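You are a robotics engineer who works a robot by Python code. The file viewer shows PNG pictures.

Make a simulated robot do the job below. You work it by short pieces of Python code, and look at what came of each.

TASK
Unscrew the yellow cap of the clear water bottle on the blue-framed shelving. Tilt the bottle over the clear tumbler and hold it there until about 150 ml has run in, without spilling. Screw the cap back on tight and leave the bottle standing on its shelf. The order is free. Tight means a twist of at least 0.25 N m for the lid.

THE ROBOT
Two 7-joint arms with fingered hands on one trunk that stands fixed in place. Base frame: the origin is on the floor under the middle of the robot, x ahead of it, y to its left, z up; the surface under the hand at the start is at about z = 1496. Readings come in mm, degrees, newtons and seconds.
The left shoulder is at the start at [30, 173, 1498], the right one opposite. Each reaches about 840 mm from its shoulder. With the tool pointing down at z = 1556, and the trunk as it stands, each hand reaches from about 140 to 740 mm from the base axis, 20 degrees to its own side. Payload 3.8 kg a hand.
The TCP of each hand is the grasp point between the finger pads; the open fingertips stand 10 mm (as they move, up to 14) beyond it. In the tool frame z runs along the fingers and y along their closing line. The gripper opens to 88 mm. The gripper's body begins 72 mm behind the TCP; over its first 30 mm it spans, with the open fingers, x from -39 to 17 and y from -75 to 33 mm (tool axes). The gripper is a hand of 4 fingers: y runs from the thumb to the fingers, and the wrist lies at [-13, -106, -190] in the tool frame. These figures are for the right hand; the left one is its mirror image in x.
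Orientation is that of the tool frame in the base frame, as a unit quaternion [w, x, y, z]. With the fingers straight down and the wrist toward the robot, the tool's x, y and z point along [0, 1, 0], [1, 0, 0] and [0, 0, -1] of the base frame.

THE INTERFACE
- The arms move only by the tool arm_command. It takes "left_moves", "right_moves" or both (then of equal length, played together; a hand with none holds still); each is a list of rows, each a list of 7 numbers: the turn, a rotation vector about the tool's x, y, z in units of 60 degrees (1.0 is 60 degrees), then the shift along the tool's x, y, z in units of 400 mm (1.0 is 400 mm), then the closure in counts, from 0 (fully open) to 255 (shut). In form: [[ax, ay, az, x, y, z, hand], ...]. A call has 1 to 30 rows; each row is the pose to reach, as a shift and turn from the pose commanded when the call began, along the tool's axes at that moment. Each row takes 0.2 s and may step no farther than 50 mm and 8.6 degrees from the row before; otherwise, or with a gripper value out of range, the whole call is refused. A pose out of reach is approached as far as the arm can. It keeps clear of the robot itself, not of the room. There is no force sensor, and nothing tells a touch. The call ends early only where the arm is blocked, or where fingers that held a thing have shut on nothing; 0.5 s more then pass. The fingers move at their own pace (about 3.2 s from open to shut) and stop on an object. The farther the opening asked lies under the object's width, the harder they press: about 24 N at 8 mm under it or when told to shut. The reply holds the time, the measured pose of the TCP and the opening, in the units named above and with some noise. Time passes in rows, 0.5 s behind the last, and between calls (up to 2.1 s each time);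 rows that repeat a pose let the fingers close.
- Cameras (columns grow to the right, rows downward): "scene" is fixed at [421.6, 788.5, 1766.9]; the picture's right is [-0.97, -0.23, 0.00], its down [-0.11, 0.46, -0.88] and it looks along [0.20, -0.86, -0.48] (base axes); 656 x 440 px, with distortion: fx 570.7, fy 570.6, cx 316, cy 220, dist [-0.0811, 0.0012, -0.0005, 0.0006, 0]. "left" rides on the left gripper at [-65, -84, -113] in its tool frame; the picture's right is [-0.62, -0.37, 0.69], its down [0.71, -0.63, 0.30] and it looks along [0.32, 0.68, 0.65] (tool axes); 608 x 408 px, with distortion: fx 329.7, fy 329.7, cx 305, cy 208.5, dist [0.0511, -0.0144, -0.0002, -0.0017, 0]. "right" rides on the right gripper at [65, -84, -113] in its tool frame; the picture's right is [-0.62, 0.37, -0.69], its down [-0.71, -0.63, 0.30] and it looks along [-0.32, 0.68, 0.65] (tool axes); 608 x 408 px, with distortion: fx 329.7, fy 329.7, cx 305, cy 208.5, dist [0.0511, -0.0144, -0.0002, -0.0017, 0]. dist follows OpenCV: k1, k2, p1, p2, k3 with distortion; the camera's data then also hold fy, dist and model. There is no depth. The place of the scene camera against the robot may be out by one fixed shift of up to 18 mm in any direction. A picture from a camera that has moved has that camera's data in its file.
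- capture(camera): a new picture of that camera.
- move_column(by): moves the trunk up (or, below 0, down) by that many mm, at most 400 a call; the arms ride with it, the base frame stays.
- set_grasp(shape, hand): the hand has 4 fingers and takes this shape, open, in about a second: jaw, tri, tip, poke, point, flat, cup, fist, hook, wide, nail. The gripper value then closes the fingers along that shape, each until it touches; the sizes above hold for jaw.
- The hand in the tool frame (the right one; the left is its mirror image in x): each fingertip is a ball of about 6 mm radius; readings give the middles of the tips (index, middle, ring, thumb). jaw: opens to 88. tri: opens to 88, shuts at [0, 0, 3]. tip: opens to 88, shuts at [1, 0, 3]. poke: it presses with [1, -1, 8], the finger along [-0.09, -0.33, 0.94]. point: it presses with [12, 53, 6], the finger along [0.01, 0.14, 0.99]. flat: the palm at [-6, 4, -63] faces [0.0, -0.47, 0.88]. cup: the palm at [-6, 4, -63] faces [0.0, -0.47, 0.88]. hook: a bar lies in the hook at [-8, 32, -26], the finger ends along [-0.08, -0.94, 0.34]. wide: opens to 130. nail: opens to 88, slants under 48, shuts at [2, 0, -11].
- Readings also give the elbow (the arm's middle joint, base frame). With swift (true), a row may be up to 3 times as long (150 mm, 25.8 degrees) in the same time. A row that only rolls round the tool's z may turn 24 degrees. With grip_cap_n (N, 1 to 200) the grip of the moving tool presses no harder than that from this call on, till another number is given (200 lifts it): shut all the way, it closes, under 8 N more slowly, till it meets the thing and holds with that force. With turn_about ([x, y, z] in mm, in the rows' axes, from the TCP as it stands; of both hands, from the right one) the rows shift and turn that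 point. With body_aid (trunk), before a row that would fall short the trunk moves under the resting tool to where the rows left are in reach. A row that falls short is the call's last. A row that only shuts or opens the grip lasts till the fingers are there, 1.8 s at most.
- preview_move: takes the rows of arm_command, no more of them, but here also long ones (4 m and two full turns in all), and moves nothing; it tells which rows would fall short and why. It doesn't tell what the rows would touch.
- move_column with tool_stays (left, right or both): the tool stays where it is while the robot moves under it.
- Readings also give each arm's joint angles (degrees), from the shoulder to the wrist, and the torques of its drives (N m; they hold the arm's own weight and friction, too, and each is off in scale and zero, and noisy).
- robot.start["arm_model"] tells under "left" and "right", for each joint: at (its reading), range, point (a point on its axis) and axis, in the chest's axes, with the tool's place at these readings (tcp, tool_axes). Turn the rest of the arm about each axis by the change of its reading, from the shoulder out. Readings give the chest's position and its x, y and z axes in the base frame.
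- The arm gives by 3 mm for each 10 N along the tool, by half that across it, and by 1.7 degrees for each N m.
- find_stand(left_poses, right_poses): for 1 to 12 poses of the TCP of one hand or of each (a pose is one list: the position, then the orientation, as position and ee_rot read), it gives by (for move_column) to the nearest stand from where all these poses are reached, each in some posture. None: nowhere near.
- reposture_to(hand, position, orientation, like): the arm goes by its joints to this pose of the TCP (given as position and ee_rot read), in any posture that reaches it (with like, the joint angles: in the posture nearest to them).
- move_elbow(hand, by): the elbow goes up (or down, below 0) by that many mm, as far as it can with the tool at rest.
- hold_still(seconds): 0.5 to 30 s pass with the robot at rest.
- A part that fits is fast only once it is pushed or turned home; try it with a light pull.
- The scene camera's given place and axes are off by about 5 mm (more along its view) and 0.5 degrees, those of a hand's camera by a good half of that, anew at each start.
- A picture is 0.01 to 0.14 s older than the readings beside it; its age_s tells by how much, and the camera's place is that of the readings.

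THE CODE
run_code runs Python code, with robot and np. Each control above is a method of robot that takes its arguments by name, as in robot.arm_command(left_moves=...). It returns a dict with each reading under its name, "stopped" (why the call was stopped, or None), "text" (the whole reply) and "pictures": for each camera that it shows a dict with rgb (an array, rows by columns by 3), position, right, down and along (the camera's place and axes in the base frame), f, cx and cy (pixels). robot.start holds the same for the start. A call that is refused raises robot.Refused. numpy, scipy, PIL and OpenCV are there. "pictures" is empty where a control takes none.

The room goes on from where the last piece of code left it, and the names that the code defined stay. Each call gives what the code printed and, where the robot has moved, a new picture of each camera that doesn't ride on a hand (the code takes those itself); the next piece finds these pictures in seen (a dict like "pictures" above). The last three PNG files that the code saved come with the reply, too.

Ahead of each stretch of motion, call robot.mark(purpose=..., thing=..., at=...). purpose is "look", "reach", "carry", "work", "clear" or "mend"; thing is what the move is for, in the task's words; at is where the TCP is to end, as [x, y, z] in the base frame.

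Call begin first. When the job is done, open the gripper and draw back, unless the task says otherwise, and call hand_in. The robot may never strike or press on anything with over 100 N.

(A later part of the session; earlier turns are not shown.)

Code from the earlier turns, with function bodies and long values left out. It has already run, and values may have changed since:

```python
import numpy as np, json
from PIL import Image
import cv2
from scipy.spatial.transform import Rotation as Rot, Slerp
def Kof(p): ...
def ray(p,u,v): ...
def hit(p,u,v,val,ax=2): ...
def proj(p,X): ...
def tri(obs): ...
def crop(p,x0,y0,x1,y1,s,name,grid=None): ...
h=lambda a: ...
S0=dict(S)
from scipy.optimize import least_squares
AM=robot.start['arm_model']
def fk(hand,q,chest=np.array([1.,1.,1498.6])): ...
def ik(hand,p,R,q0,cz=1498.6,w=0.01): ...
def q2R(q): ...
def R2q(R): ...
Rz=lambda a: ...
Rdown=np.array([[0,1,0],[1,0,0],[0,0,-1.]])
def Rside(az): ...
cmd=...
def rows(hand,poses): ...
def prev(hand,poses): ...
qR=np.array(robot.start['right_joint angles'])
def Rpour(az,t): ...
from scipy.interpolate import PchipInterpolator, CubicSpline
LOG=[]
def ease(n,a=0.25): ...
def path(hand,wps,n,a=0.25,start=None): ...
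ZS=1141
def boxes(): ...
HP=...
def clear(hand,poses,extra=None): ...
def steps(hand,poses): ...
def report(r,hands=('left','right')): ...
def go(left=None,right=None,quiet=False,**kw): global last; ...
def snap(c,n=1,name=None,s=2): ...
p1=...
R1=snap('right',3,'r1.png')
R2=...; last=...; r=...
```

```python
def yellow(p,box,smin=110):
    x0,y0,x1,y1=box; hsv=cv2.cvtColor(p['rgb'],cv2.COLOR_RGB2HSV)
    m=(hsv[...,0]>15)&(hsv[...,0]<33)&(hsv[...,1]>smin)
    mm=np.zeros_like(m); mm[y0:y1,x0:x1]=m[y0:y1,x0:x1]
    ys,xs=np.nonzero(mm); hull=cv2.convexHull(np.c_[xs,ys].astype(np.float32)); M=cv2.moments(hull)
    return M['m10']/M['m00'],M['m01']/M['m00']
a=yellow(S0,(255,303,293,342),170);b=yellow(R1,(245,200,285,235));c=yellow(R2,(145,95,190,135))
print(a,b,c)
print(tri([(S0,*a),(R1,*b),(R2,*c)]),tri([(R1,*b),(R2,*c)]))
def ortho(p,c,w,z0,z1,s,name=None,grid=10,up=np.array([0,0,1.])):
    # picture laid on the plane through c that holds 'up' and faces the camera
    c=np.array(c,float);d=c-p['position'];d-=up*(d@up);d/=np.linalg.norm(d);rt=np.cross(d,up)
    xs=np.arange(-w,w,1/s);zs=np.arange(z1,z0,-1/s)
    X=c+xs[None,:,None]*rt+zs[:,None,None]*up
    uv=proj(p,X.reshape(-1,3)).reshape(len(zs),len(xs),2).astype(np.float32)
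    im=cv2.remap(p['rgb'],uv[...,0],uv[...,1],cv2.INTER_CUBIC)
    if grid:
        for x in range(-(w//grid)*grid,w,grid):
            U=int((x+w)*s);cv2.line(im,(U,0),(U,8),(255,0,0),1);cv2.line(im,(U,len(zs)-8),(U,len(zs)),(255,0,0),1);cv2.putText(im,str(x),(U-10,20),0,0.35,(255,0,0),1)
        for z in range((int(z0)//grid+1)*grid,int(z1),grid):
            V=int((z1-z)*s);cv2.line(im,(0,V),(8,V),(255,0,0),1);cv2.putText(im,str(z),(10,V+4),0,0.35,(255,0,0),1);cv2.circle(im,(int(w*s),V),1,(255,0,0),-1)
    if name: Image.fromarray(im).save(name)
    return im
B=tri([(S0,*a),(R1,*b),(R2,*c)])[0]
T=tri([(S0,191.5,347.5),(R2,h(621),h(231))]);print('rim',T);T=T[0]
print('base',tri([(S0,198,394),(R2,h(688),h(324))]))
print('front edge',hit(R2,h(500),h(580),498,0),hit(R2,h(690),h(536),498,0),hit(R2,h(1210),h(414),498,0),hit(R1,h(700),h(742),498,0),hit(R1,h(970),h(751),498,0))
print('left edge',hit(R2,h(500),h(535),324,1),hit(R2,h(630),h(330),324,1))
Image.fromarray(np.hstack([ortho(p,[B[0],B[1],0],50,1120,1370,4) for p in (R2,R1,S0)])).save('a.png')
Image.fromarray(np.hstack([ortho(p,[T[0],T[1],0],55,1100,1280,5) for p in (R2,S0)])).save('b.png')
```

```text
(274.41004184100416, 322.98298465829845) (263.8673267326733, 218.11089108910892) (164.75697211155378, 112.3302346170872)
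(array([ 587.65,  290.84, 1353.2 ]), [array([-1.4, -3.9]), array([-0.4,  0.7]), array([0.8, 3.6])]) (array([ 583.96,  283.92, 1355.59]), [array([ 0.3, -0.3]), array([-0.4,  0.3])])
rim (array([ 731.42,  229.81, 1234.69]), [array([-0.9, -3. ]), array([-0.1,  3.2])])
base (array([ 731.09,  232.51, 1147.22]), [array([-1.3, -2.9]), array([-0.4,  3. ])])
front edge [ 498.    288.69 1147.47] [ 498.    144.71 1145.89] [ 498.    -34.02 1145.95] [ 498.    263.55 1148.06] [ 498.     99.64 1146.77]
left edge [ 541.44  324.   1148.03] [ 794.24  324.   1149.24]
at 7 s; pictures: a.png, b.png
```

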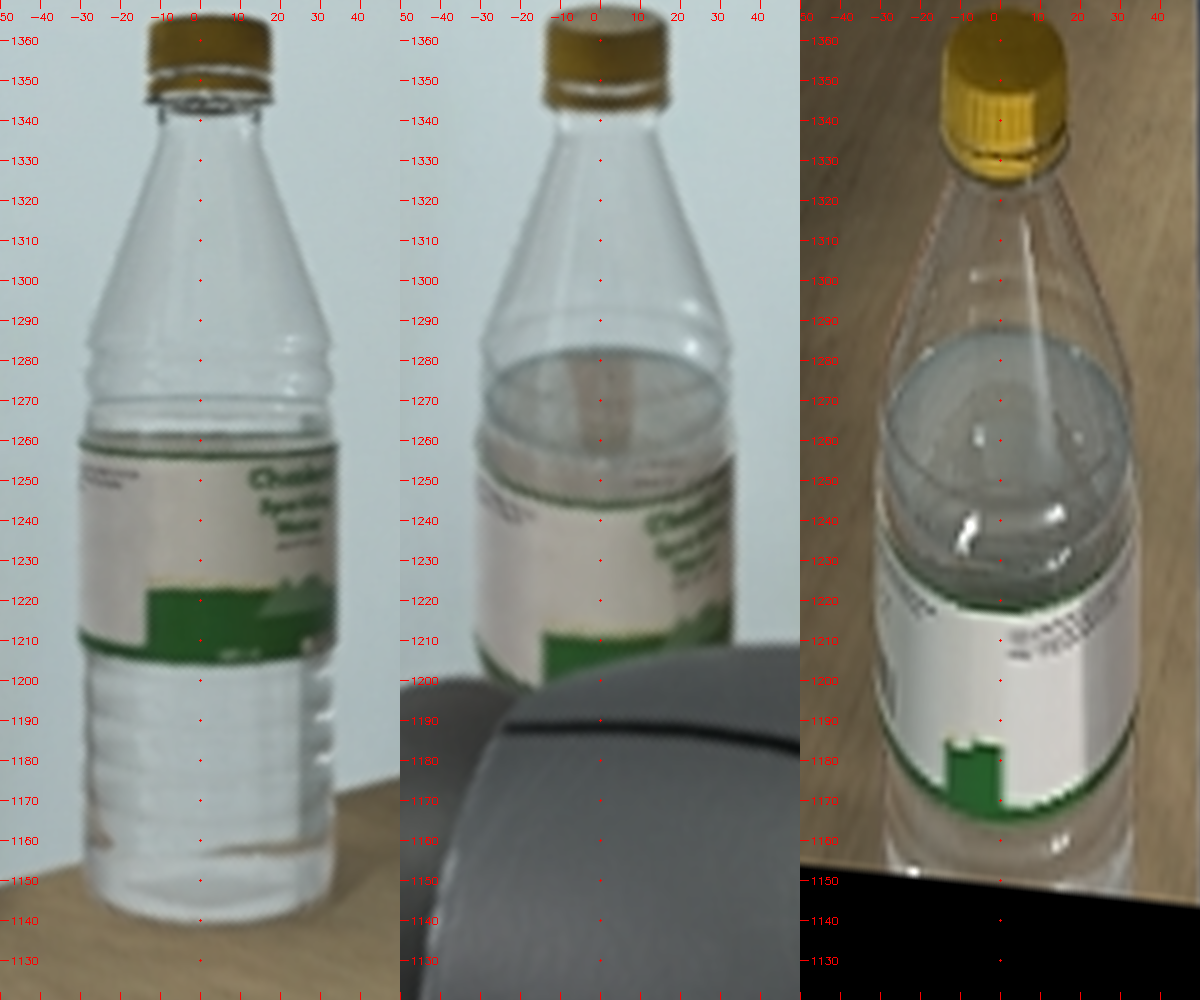

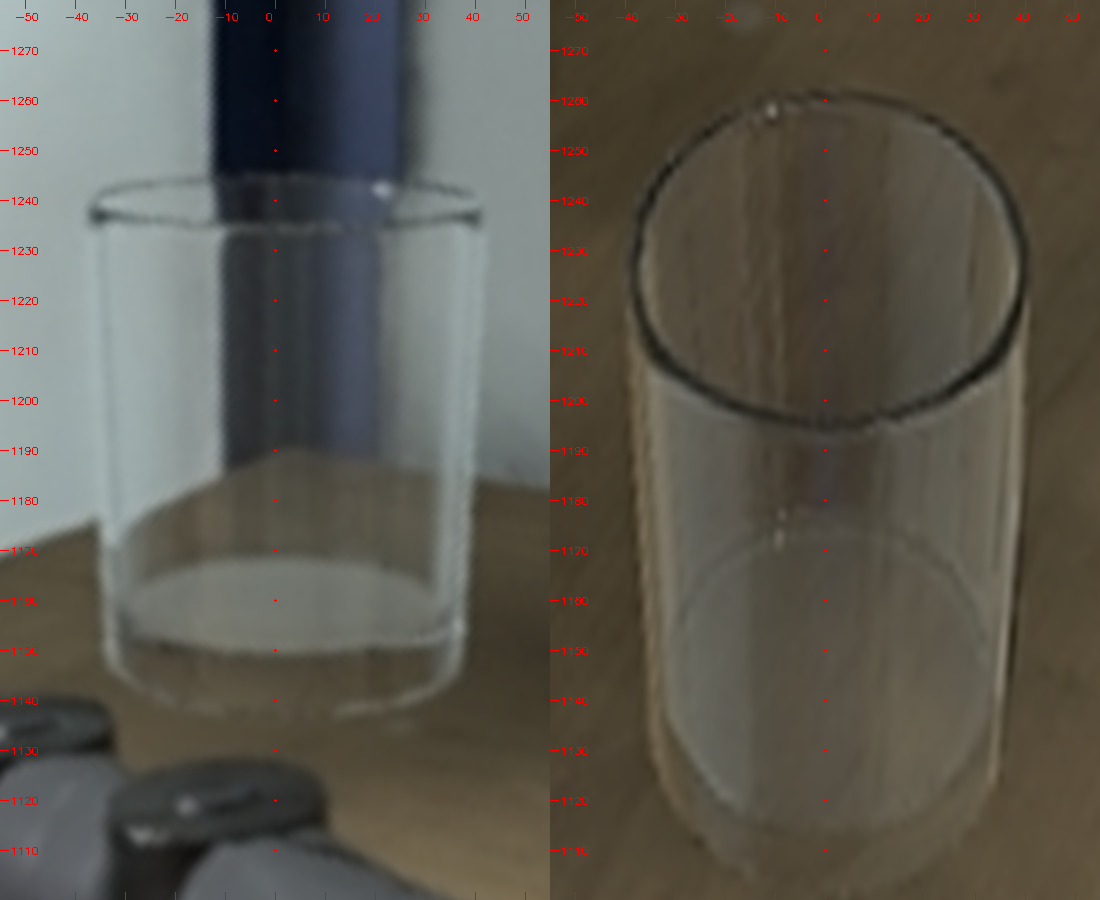

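```python
ZS=1147; Bxy=np.array([584,284.]); AZ=78
ez=Rside(AZ)[:,2]
G=np.array([*Bxy,1248])+8*ez
p2=path('right',[([500,118,1248],Rside(82),0),(G-80*ez,Rside(AZ),0)],10)
print(steps('right',p2),clear('right',p2),prev('right',p2+[(G,Rside(AZ),0)]))
robot.mark(purpose='reach',thing='clear water bottle',at=G.tolist())
r=go(right=p2)
R3=snap('right',3,'r3.png'); S3=snap('scene',3); st3=r
```

```text
(np.float64(32.2), np.float64(2.4)) {'low': (41, 8, 11), 'post': (55, 9, 3)} every row is in reach
right fingertips at the last pose, as now bent (base frame): [[632.0, 285.0, 1254.0], [634.0, 286.0, 1240.0], [633.0, 283.0, 1226.0], [535.0, 305.0, 1249.0]]
t 9.7 stopped None chest [0.9, 0.5, 1329.2]
right [567.9, 216.4, 1249.1] err [-1.13  2.83  1.1 ] [0.07 0.16 0.23] w 87.4 
   q [23.8, 104.8, 75.4, 96.8, -11.3, -36.4, -12.4] elbow [326.1, -231.4, 1212.7] 
   tau [-6.11, -14.14, 8.88, 2.29, -0.45, 0.15, 0.1]
at 10 s; pictures: scene, r3.png
```

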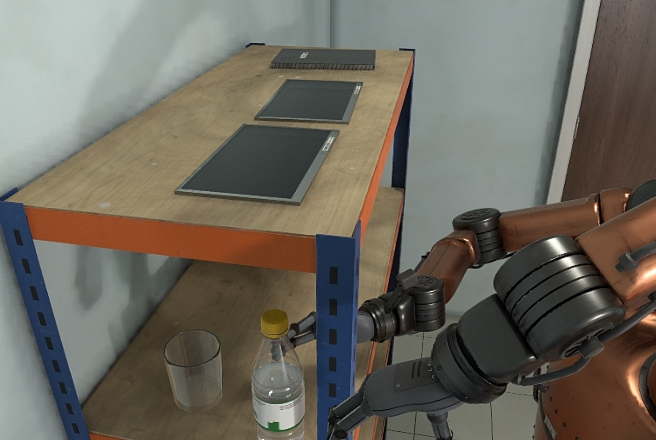

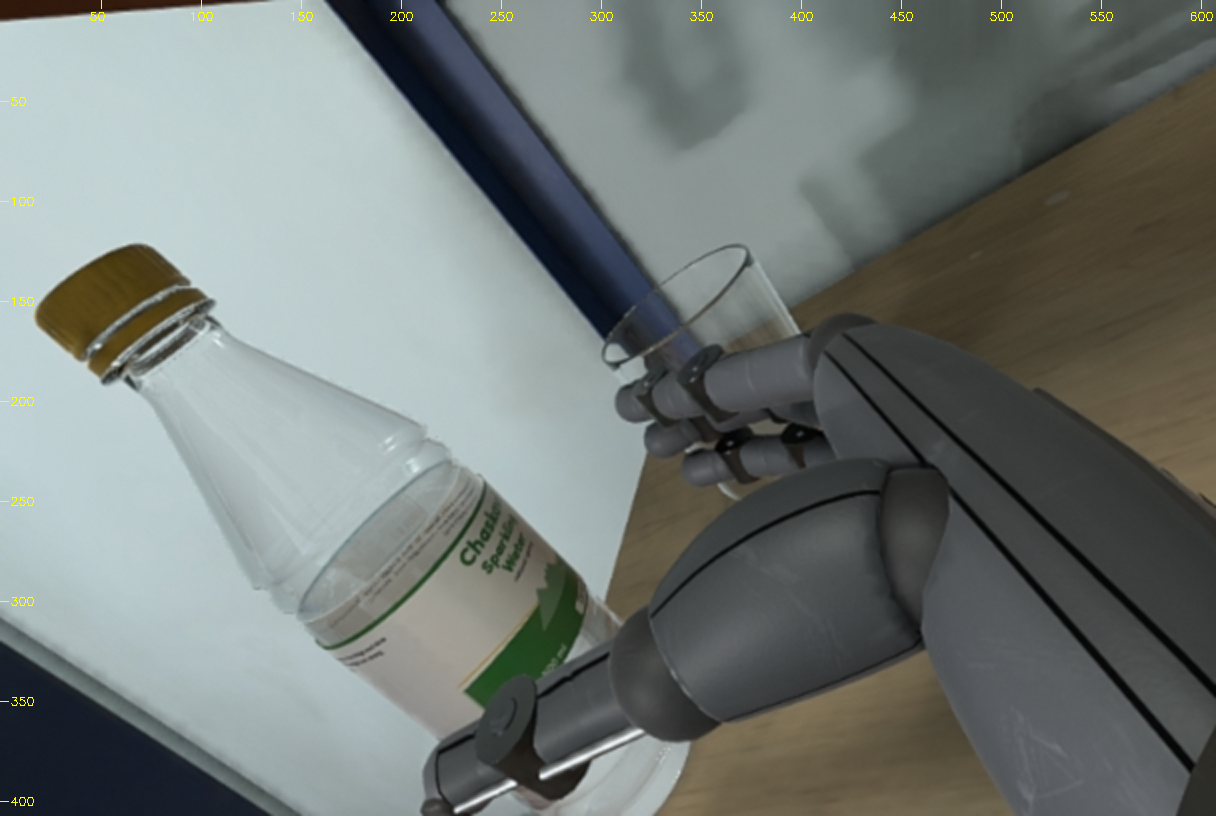

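```python
def local_yellow(p,X,w=30,smin=110):
    # centroid in an undistorted view looking at X
    d=X-p['position'];d/=np.linalg.norm(d);rt=np.cross(d,[0,0,1]);rt/=np.linalg.norm(rt);up=np.cross(rt,d)
    g=np.arange(-w,w,0.2);XX=X+g[None,:,None]*rt+g[:,None,None]*up
    uv=proj(p,XX.reshape(-1,3)).reshape(len(g),len(g),2).astype(np.float32)
    im=cv2.remap(p['rgb'],uv[...,0],uv[...,1],cv2.INTER_LINEAR)
    u,v=yellow({'rgb':im},(0,0,len(g),len(g)),smin)
    return proj(p,X+(u*0.2-w)*rt+(v*0.2-w)*up)[0]
X0=np.array([584,284,1355.])
obs=[(p,*local_yellow(p,X0)) for p in (R1,R2,R3)]
print(tri(obs)); B=tri(obs)[0]
T=tri([(R3,h(677),h(305)),(R2,h(622),h(231))]);print(T);T=T[0]
Image.fromarray(np.hstack([ortho(p,[B[0],B[1],0],45,1130,1375,5) for p in (R3,R2,R1)])).save('a.png')
Image.fromarray(np.hstack([ortho(p,[T[0],T[1],0],55,1120,1270,6) for p in (R2,R3)])).save('b.png')
print(R3['position'],np.array(st3['right_position'])+q2R(st3['right_ee_rot'])@[65,-84,-113])
```

```text
(array([ 585.14,  284.8 , 1355.34]), [array([ 0.4, -0.5]), array([0.1, 0.3]), array([-1.7,  0.6])])
(array([ 727.25,  223.22, 1238.39]), [array([-0. , -0.2]), array([-0. ,  0.2])])
[ 463.6  122.8 1314.7] [ 462.81  122.82 1314.28]
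at 10 s; pictures: a.png, b.png
```

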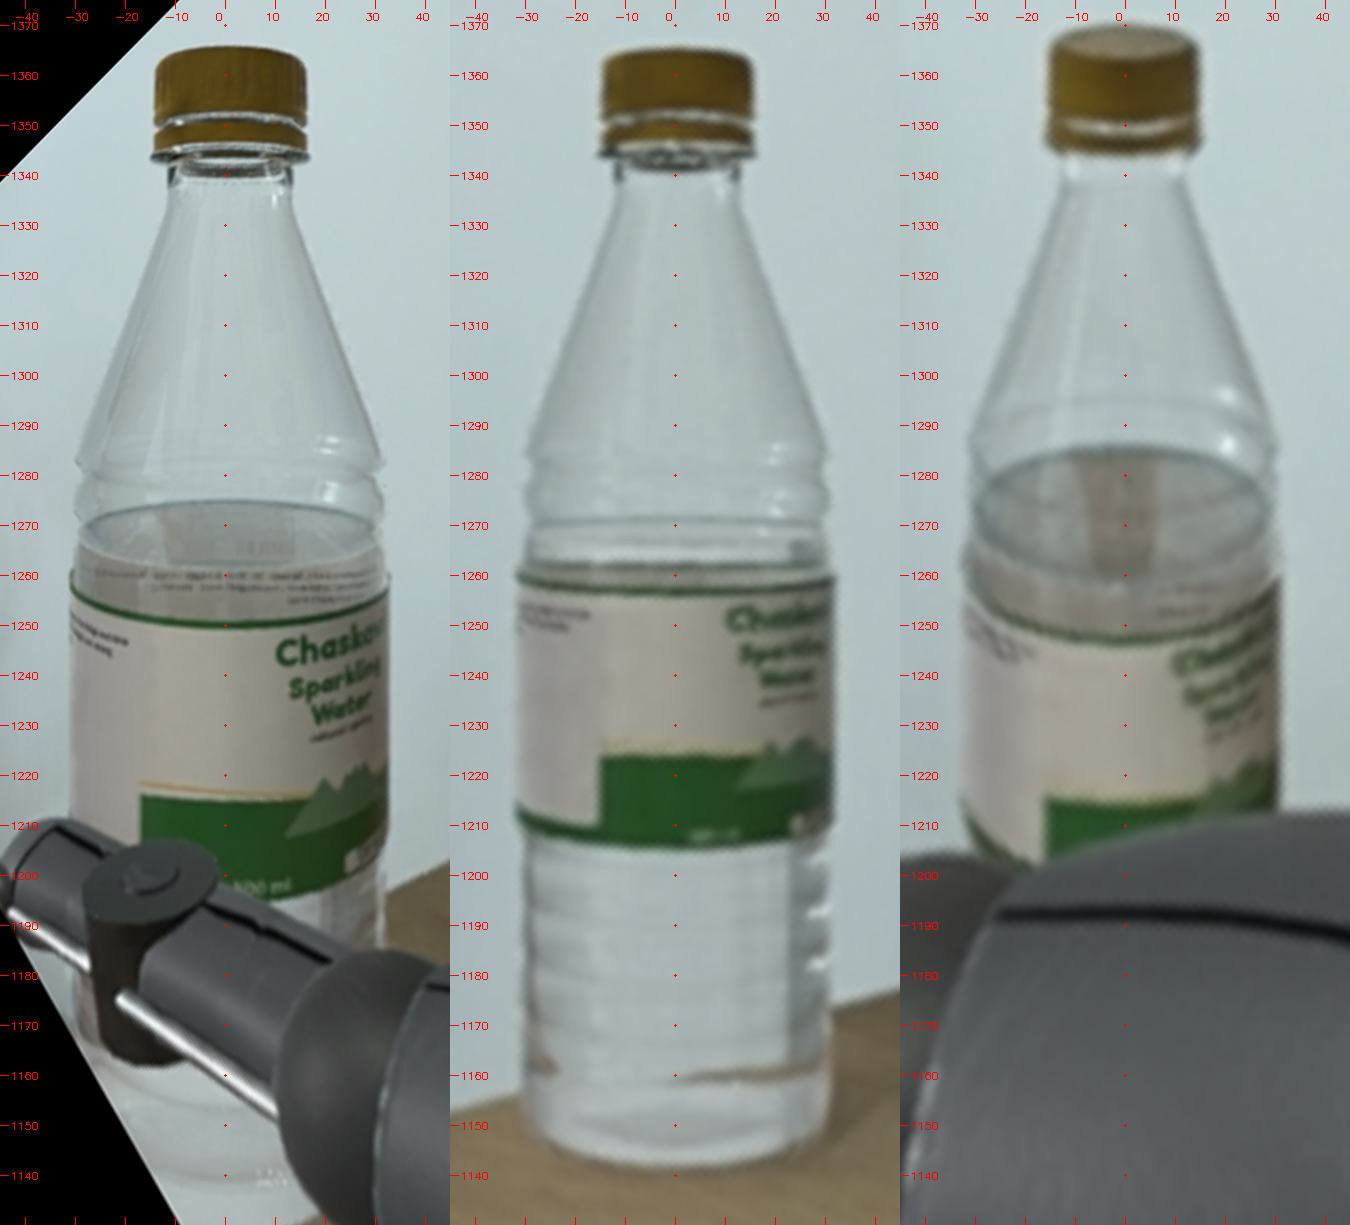

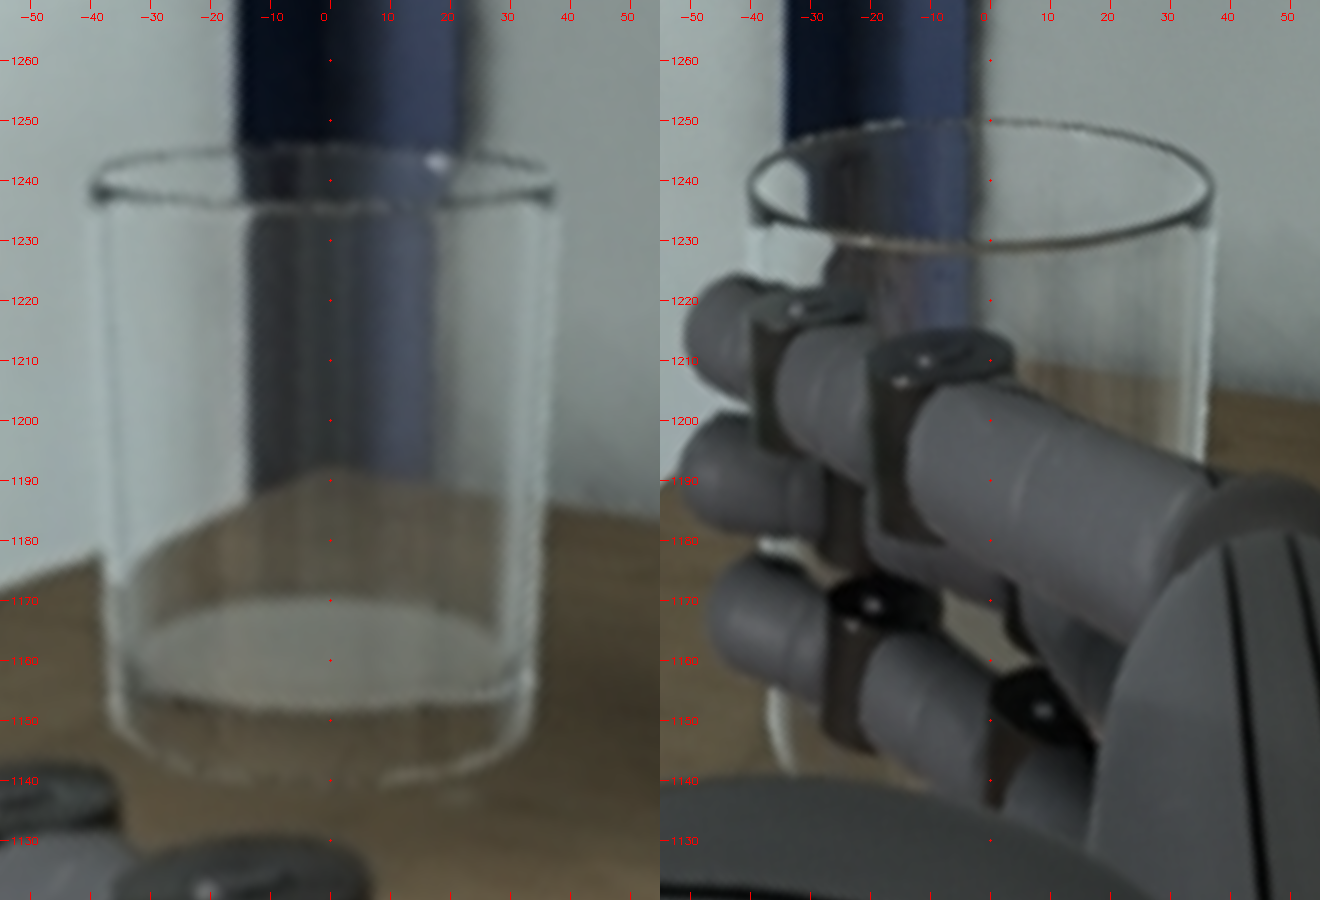

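```python
cmd['right'][0]=cmd['right'][0]+[-1.2,2.6,1.6]
Bxy=np.array([585.6,284.4]); G=np.array([*Bxy,1247])+6*ez
p3=path('right',[(G,Rside(AZ),0)],6,a=0.35)
p3+=[(G,Rside(AZ),255)]
print(steps('right',p3),clear('right',p3))
r=go(right=p3); print(r['right_fingertips'])
R4=snap('right',3,'r4.png'); S4=snap('scene',3); st4=r
crop(S4,220,290,380,440,6,'a.png',10)
```

```text
(np.float64(19.6), np.float64(0.0)) {'low': (39, 4, 11), 'post': (-6, 4, 3)}
t 13.1 stopped None chest [0.8, 0.6, 1329.2]
right [586.2, 289.1, 1246.1] err [-0.65 -1.17 -0.9 ] [-0.01 -0.11  0.29] w 50.2 
   q [9.2, 104.8, 73.6, 80.7, -15.7, -35.2, -2.3] elbow [341.1, -157.7, 1238.4] 
   tau [-5.87, -15.16, 8.62, 1.48, -0.54, 0.11, 0.19]
[[4.9, 35.9, 3.9], [-10.6, 36.9, 2.9], [-22.9, 36.3, 0.2], [0.0, -30.4, 2.9]]
at 13 s; pictures: scene, r4.png, a.png
```

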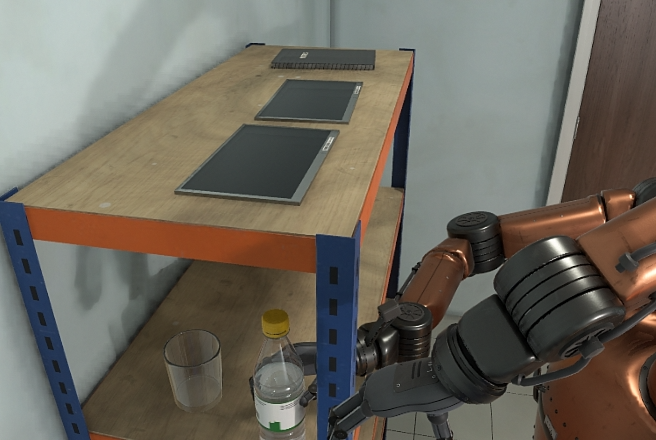

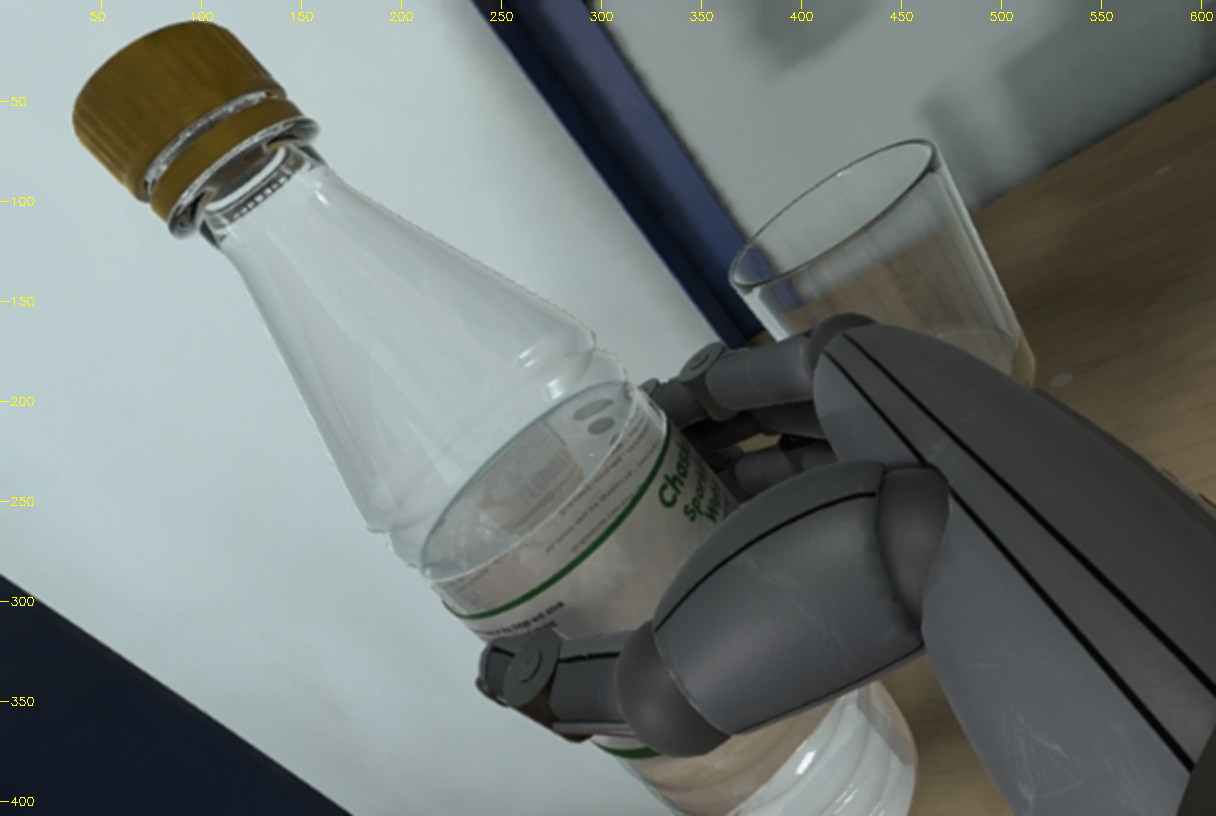

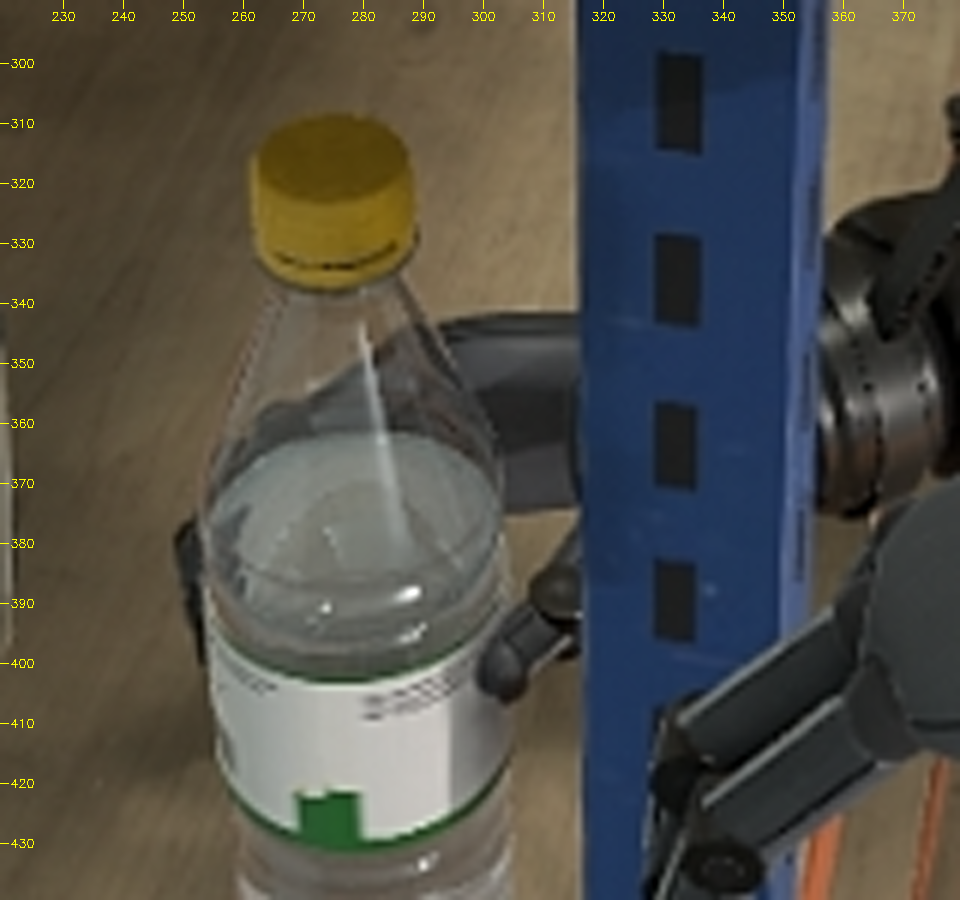

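```python
Rg=Rside(AZ)
def short(t): return t.split(' fingertips at')[0][:230].replace('\n',' ')
for z in (1350,1380):
  for xy in ([340,140],[340,190],[340,240]):
    p=np.array([*xy,z])
    for a0 in (-180,-150,-120):
        ps=[(np.array([420,380,1420]),Rz(-30)@Rdown,0),(p+[0,0,40],Rz(a0/1.3)@Rdown,0)]+[(p,Rz(a)@Rdown,0) for a in range(a0,211,15)][:28]
        print(z,xy,a0,short(prev('left',ps)))
for xy in ([340,140],[340,190],[340,240]):
    for az in (100,115,130):
        print(xy,az,short(prev('right',[(G+[0,0,18],Rg,255),(np.array([545,200,1267]),Rside(85),255),(np.array([*xy,1262]),Rside(az),255)])), ik('right',np.array([*xy,1262]),Rside(az),np.array(last['right_joint angles']),1329)[0].round())
```

```text
1350 [340, 140] -180 every row is in reach left
1350 [340, 140] -150 every row is in reach left
1350 [340, 140] -120 every row is in reach left
1350 [340, 190] -180 every row is in reach left
1350 [340, 190] -150 every row is in reach left
1350 [340, 190] -120 every row is in reach left
1350 [340, 240] -180 left hand would fall short: row 19 (row 19: the arm would meet the robot's body; short by 1.0 mm and 4.0 degrees; another posture of the arm reaches the last pose; with body_aid the robot looks for a place from which the rows are 
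1350 [340, 240] -150 every row is in reach left
1350 [340, 240] -120 every row is in reach left
1380 [340, 140] -180 every row is in reach left
1380 [340, 140] -150 every row is in reach left
1380 [340, 140] -120 every row is in reach left
1380 [340, 190] -180 every row is in reach left
1380 [340, 190] -150 every row is in reach left
1380 [340, 190] -120 every row is in reach left
1380 [340, 240] -180 every row is in reach left
1380 [340, 240] -150 every row is in reach left
1380 [340, 240] -120 every row is in reach left
[340, 140] 100 every row is in reach right [ 45.  89.  63. 141. -15. -36.  -4.]
[340, 140] 115 every row is in reach right [ 47.  87.  66. 132. -15.  -9.  -1.]
[340, 140] 130 every row is in reach right [ 44.  88.  68. 120. -13.  15.  -1.]
[340, 190] 100 every row is in reach right [ 35.  93.  63. 137. -14. -42.  -5.]
[340, 190] 115 every row is in reach right [ 37.  90.  65. 128. -14. -15.  -1.]
[340, 190] 130 every row is in reach right [ 35.  91.  67. 116. -13.   9.  -0.]
[340, 240] 100 every row is in reach right [ 26.  97.  63. 130. -13. -45.  -6.]
[340, 240] 115 every row is in reach right [ 28.  93.  65. 122. -13. -20.  -1.]
[340, 240] 130 every row is in reach right [ 27.  94.  67. 111. -13.   6.   0.]
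at 13 s; pictures: scene
```

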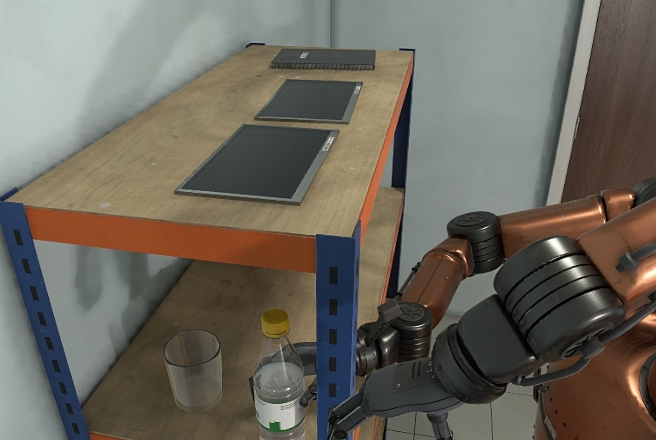

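```python
cmd['left'][0]=np.mean([x['left_position'] for x in LOG[1:]],0)
print(np.array([x['left_position'] for x in LOG]))
AH=105; Rh=Rside(AH); Hxy=np.array([335,190.]); Hp=np.array([*Hxy,1267])+7*Rh[:,2]
BOT=np.array([[x,0,-7,32] for x in (-68,-30,0,30)]+[[100,0,-7,17]],float)
pr=path('right',[(G+[-1,-4,15],Rg,255),([558,208,1267],Rside(83),255),([470,185,1267],Rside(93),255),(Hp,Rh,255)],22)
pr+=[pr[-1]]*4
Y0=-165
pl=path('left',[([385,350,1415],Rz(-70)@Rdown,20),([*Hxy,1420],Rz(Y0)@Rdown,60)],26,a=0.15)
print(steps('right',pr),clear('right',pr[2:],BOT),steps('left',pl),clear('left',pl))
t=robot.preview_move(left_moves=rows('left',pl),right_moves=rows('right',pr))['text'];print(t)
```

```text
[[ 442.1  417.4 1506.8]
 [ 440.4  415.9 1337.7]
 [ 440.1  417.6 1336.1]
 [ 440.   417.7 1336. ]]
(np.float64(25.6), np.float64(2.3)) {'low': (15, 0, 14), 'post': (-7, 1, 3)} (np.float64(14.9), np.float64(7.5)) {'top': (52, 8, 5), 'beam': (41, 8, 5), 'lbeam': (41, 8, 5), 'post': (39, 8, 5)}
every row is in reach
left fingertips at the last pose, as now bent (base frame): [[286.0, 183.0, 1417.0], [289.0, 169.0, 1416.0], [293.0, 155.0, 1419.0], [383.0, 203.0, 1418.0]]
right fingertips at the last pose, as now bent (base frame): [[366.0, 209.0, 1272.0], [368.0, 208.0, 1257.0], [368.0, 205.0, 1244.0], [303.0, 191.0, 1267.0]]
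at 13 s; pictures: scene
```

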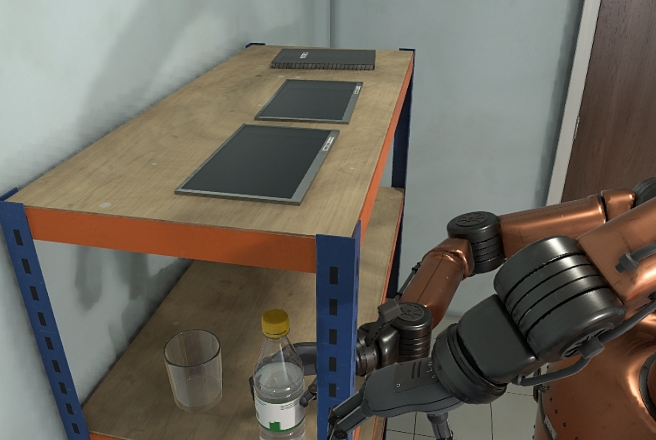

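```python
cmd['left'][0]=np.array([440.1,417.5,1336.1])
robot.mark(purpose='reach',thing='yellow cap',at=[335,190,1380])
r=robot.set_grasp(shape='tri',hand='left'); report(r,['left']); print(r['left_fingertips'])
robot.mark(purpose='carry',thing='clear water bottle',at=Hp.tolist())
r=go(left=pl,right=pr); print(r['left_fingertips'],r['right_fingertips']); st5=r
R5=snap('right',3,'r5.png');L5=snap('left',3,'l5.png');S5=snap('scene',3,'s5.png')
```

```text
t 14.0 stopped None chest [0.8, 0.6, 1329.2]
left [440.1, 417.6, 1336.1] err [0.  0.1 0. ] [ 0.   -0.16  0.  ] w 86.6 
   q [29.9, 3.4, 0.2, 102.5, 6.5, 33.0, -40.6] elbow [76.4, 307.7, 1621.7] 
   tau [-2.2, -9.53, 2.44, -5.36, 0.19, -0.36, 0.1]
[[-7.0, 49.3, 1.6], [7.7, 49.5, 2.6], [20.8, -6.8, -41.0], [-0.7, -49.4, 1.4]]
t 20.3 stopped None chest [1.0, 0.6, 1328.6]
left [334.8, 190.3, 1420.9] err [-0.2  0.3  0.9] [ 0.09 -0.07 -0.05] w 66.1 
   q [10.5, 15.8, 25.2, 87.3, -5.2, 114.8, -143.3] elbow [152.6, 283.9, 1610.3] 
   tau [-3.24, -9.48, 2.98, -4.15, 0.21, 0.46, 0.13]
right [333.8, 196.3, 1267.4] err [ 0.61 -0.46  0.4 ] [ 0.13  0.31 -0.  ] w 49.2 
   q [35.2, 92.6, 64.3, 134.8, -11.2, -34.7, -5.8] elbow [310.8, -311.0, 1244.3] 
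   tau [-5.65, -10.91, 10.27, 2.67, -0.8, 0.16, 0.24]
[[-6.9, 39.8, 2.4], [6.9, 40.7, 2.8], [20.9, -5.6, -45.6], [0.3, -41.3, 1.6]] [[4.9, 35.9, 3.9], [-9.3, 36.4, 2.4], [-23.5, 36.9, -0.1], [0.0, -30.4, 2.9]]
at 20 s; pictures: scene, r5.png, l5.png, s5.png
```

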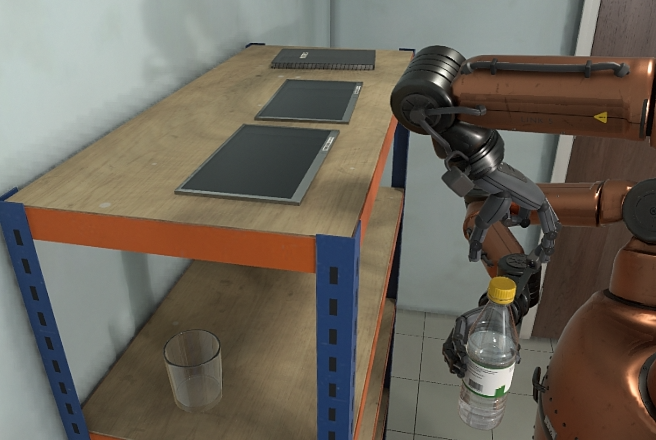

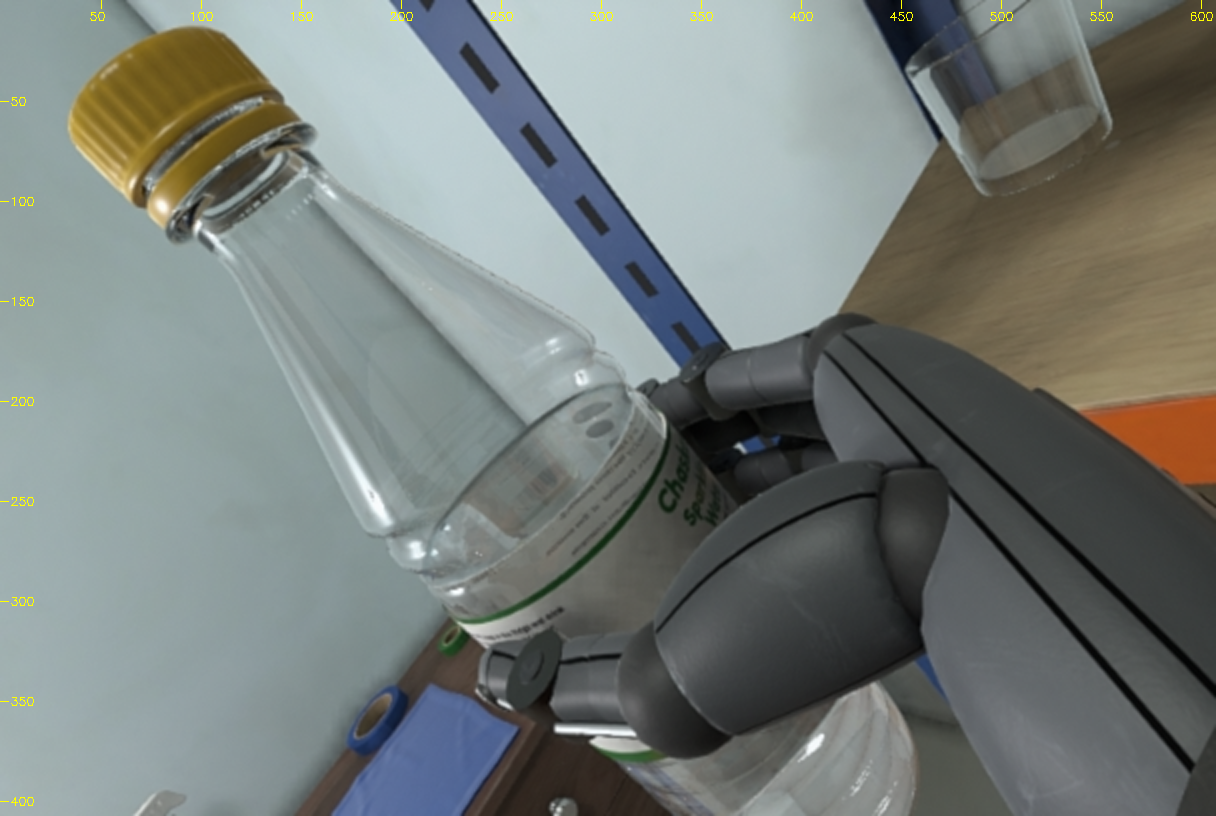

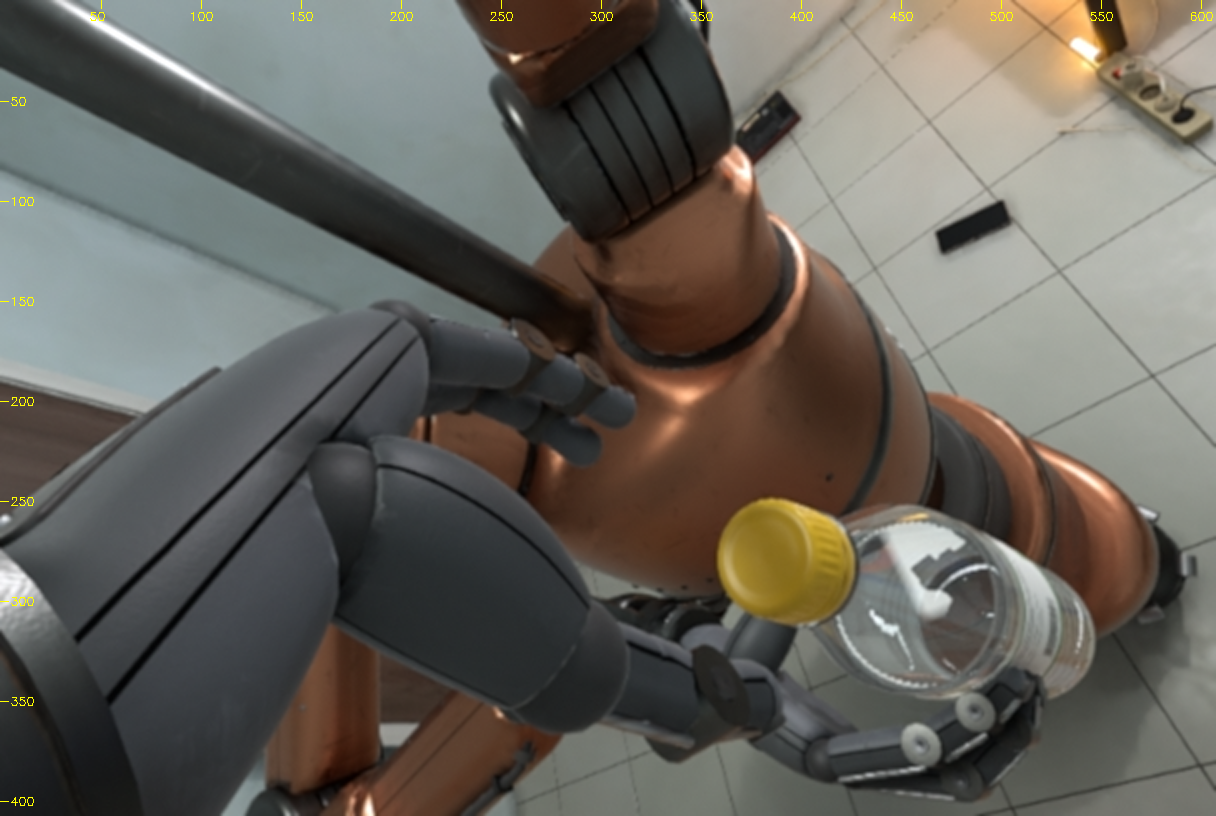

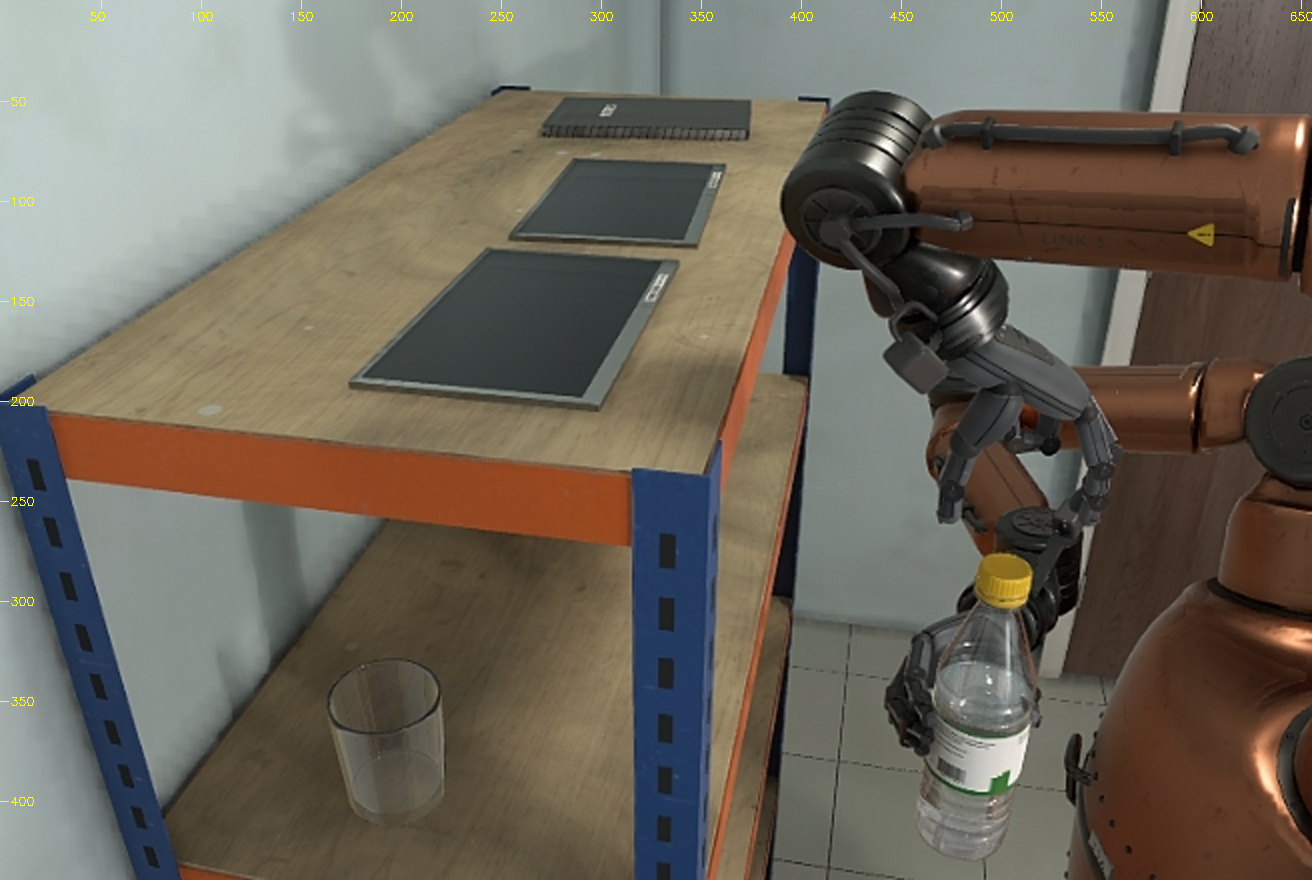

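```python
def pose(st,hd): return np.array(st[hd+'_position']),q2R(st[hd+'_ee_rot'])
def tips(st,hd):
    p,R=pose(st,hd); return np.array(st[hd+'_fingertips'])@R.T+p
def circ(c,r,n=[0,0,1],k=60):
    n=np.array(n,float);n/=np.linalg.norm(n);a=np.cross(n,[0.3,1,0.1]);a/=np.linalg.norm(a);b=np.cross(n,a);t=np.linspace(0,2*np.pi,k,endpoint=False)
    return np.array(c)+r*(np.cos(t)[:,None]*a+np.sin(t)[:,None]*b)
def overlay(p,box,s,sets,name=None):
    x0,y0,x1,y1=box; im=cv2.resize(p['rgb'][y0:y1,x0:x1],None,fx=s,fy=s,interpolation=cv2.INTER_CUBIC)
    for X,col in sets:
        for u,v in proj(p,X):
            if abs(u)<5000 and abs(v)<5000: cv2.circle(im,(int((u-x0+.5)*s),int((v-y0+.5)*s)),1,col,-1)
    if name: Image.fromarray(im).save(name)
    return im
def balls(p,X,r=6): return [(circ(x,r,x-p['position'],24),(0,255,0)) for x in X]
X0=np.array([335,190,1375.])
o=[(R5,*local_yellow(R5,X0)),(L5,*local_yellow(L5,X0,24,150)),(S5,*local_yellow(S5,X0+[0,0,-8],24,170))]
print(tri(o[:2]),tri(o)); C=tri(o[:2])[0]
capset=lambda C:[(circ(C+[0,0,9.5],15),(255,0,0)),(circ(C+[0,0,-3.5],15),(255,0,0)),(circ(C+[0,0,-11],16),(0,0,255)),(circ(C+[0,0,-94.5],31.6),(255,0,0)),(circ(C+[0,0,-144.5],31.6),(255,0,0))]
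overlay(L5,(270,160,560,380),4,balls(L5,tips(st5,'left'))+balls(L5,tips(st5,'right'))+capset(C),'a.png')
overlay(R5,(0,0,400,400),3,balls(R5,tips(st5,'right'))+capset(C),'b.png')
Image.fromarray(np.hstack([overlay(R3,(200,168,400,408),4,balls(R3,tips(st3,'right'))),overlay(S5,(430,200,570,440),4,balls(S5,tips(st5,'left'))+balls(S5,tips(st5,'right'))+capset(C))])).save('c.png')
p,R=pose(st5,'right');print('cap in right tool',R.T@(C-p))
```

```text
(array([ 335.81,  200.97, 1379.26]), [array([-1.2,  0.4]), array([0.1, 0.8])]) (array([ 333.72,  199.98, 1376.26]), [array([1.3, 9.2]), array([ 0.2, -1.1]), array([-1.5, -2.5])])
cap in right tool [111.86   2.64   4.4 ]
at 20 s; pictures: a.png, b.png, c.png
```

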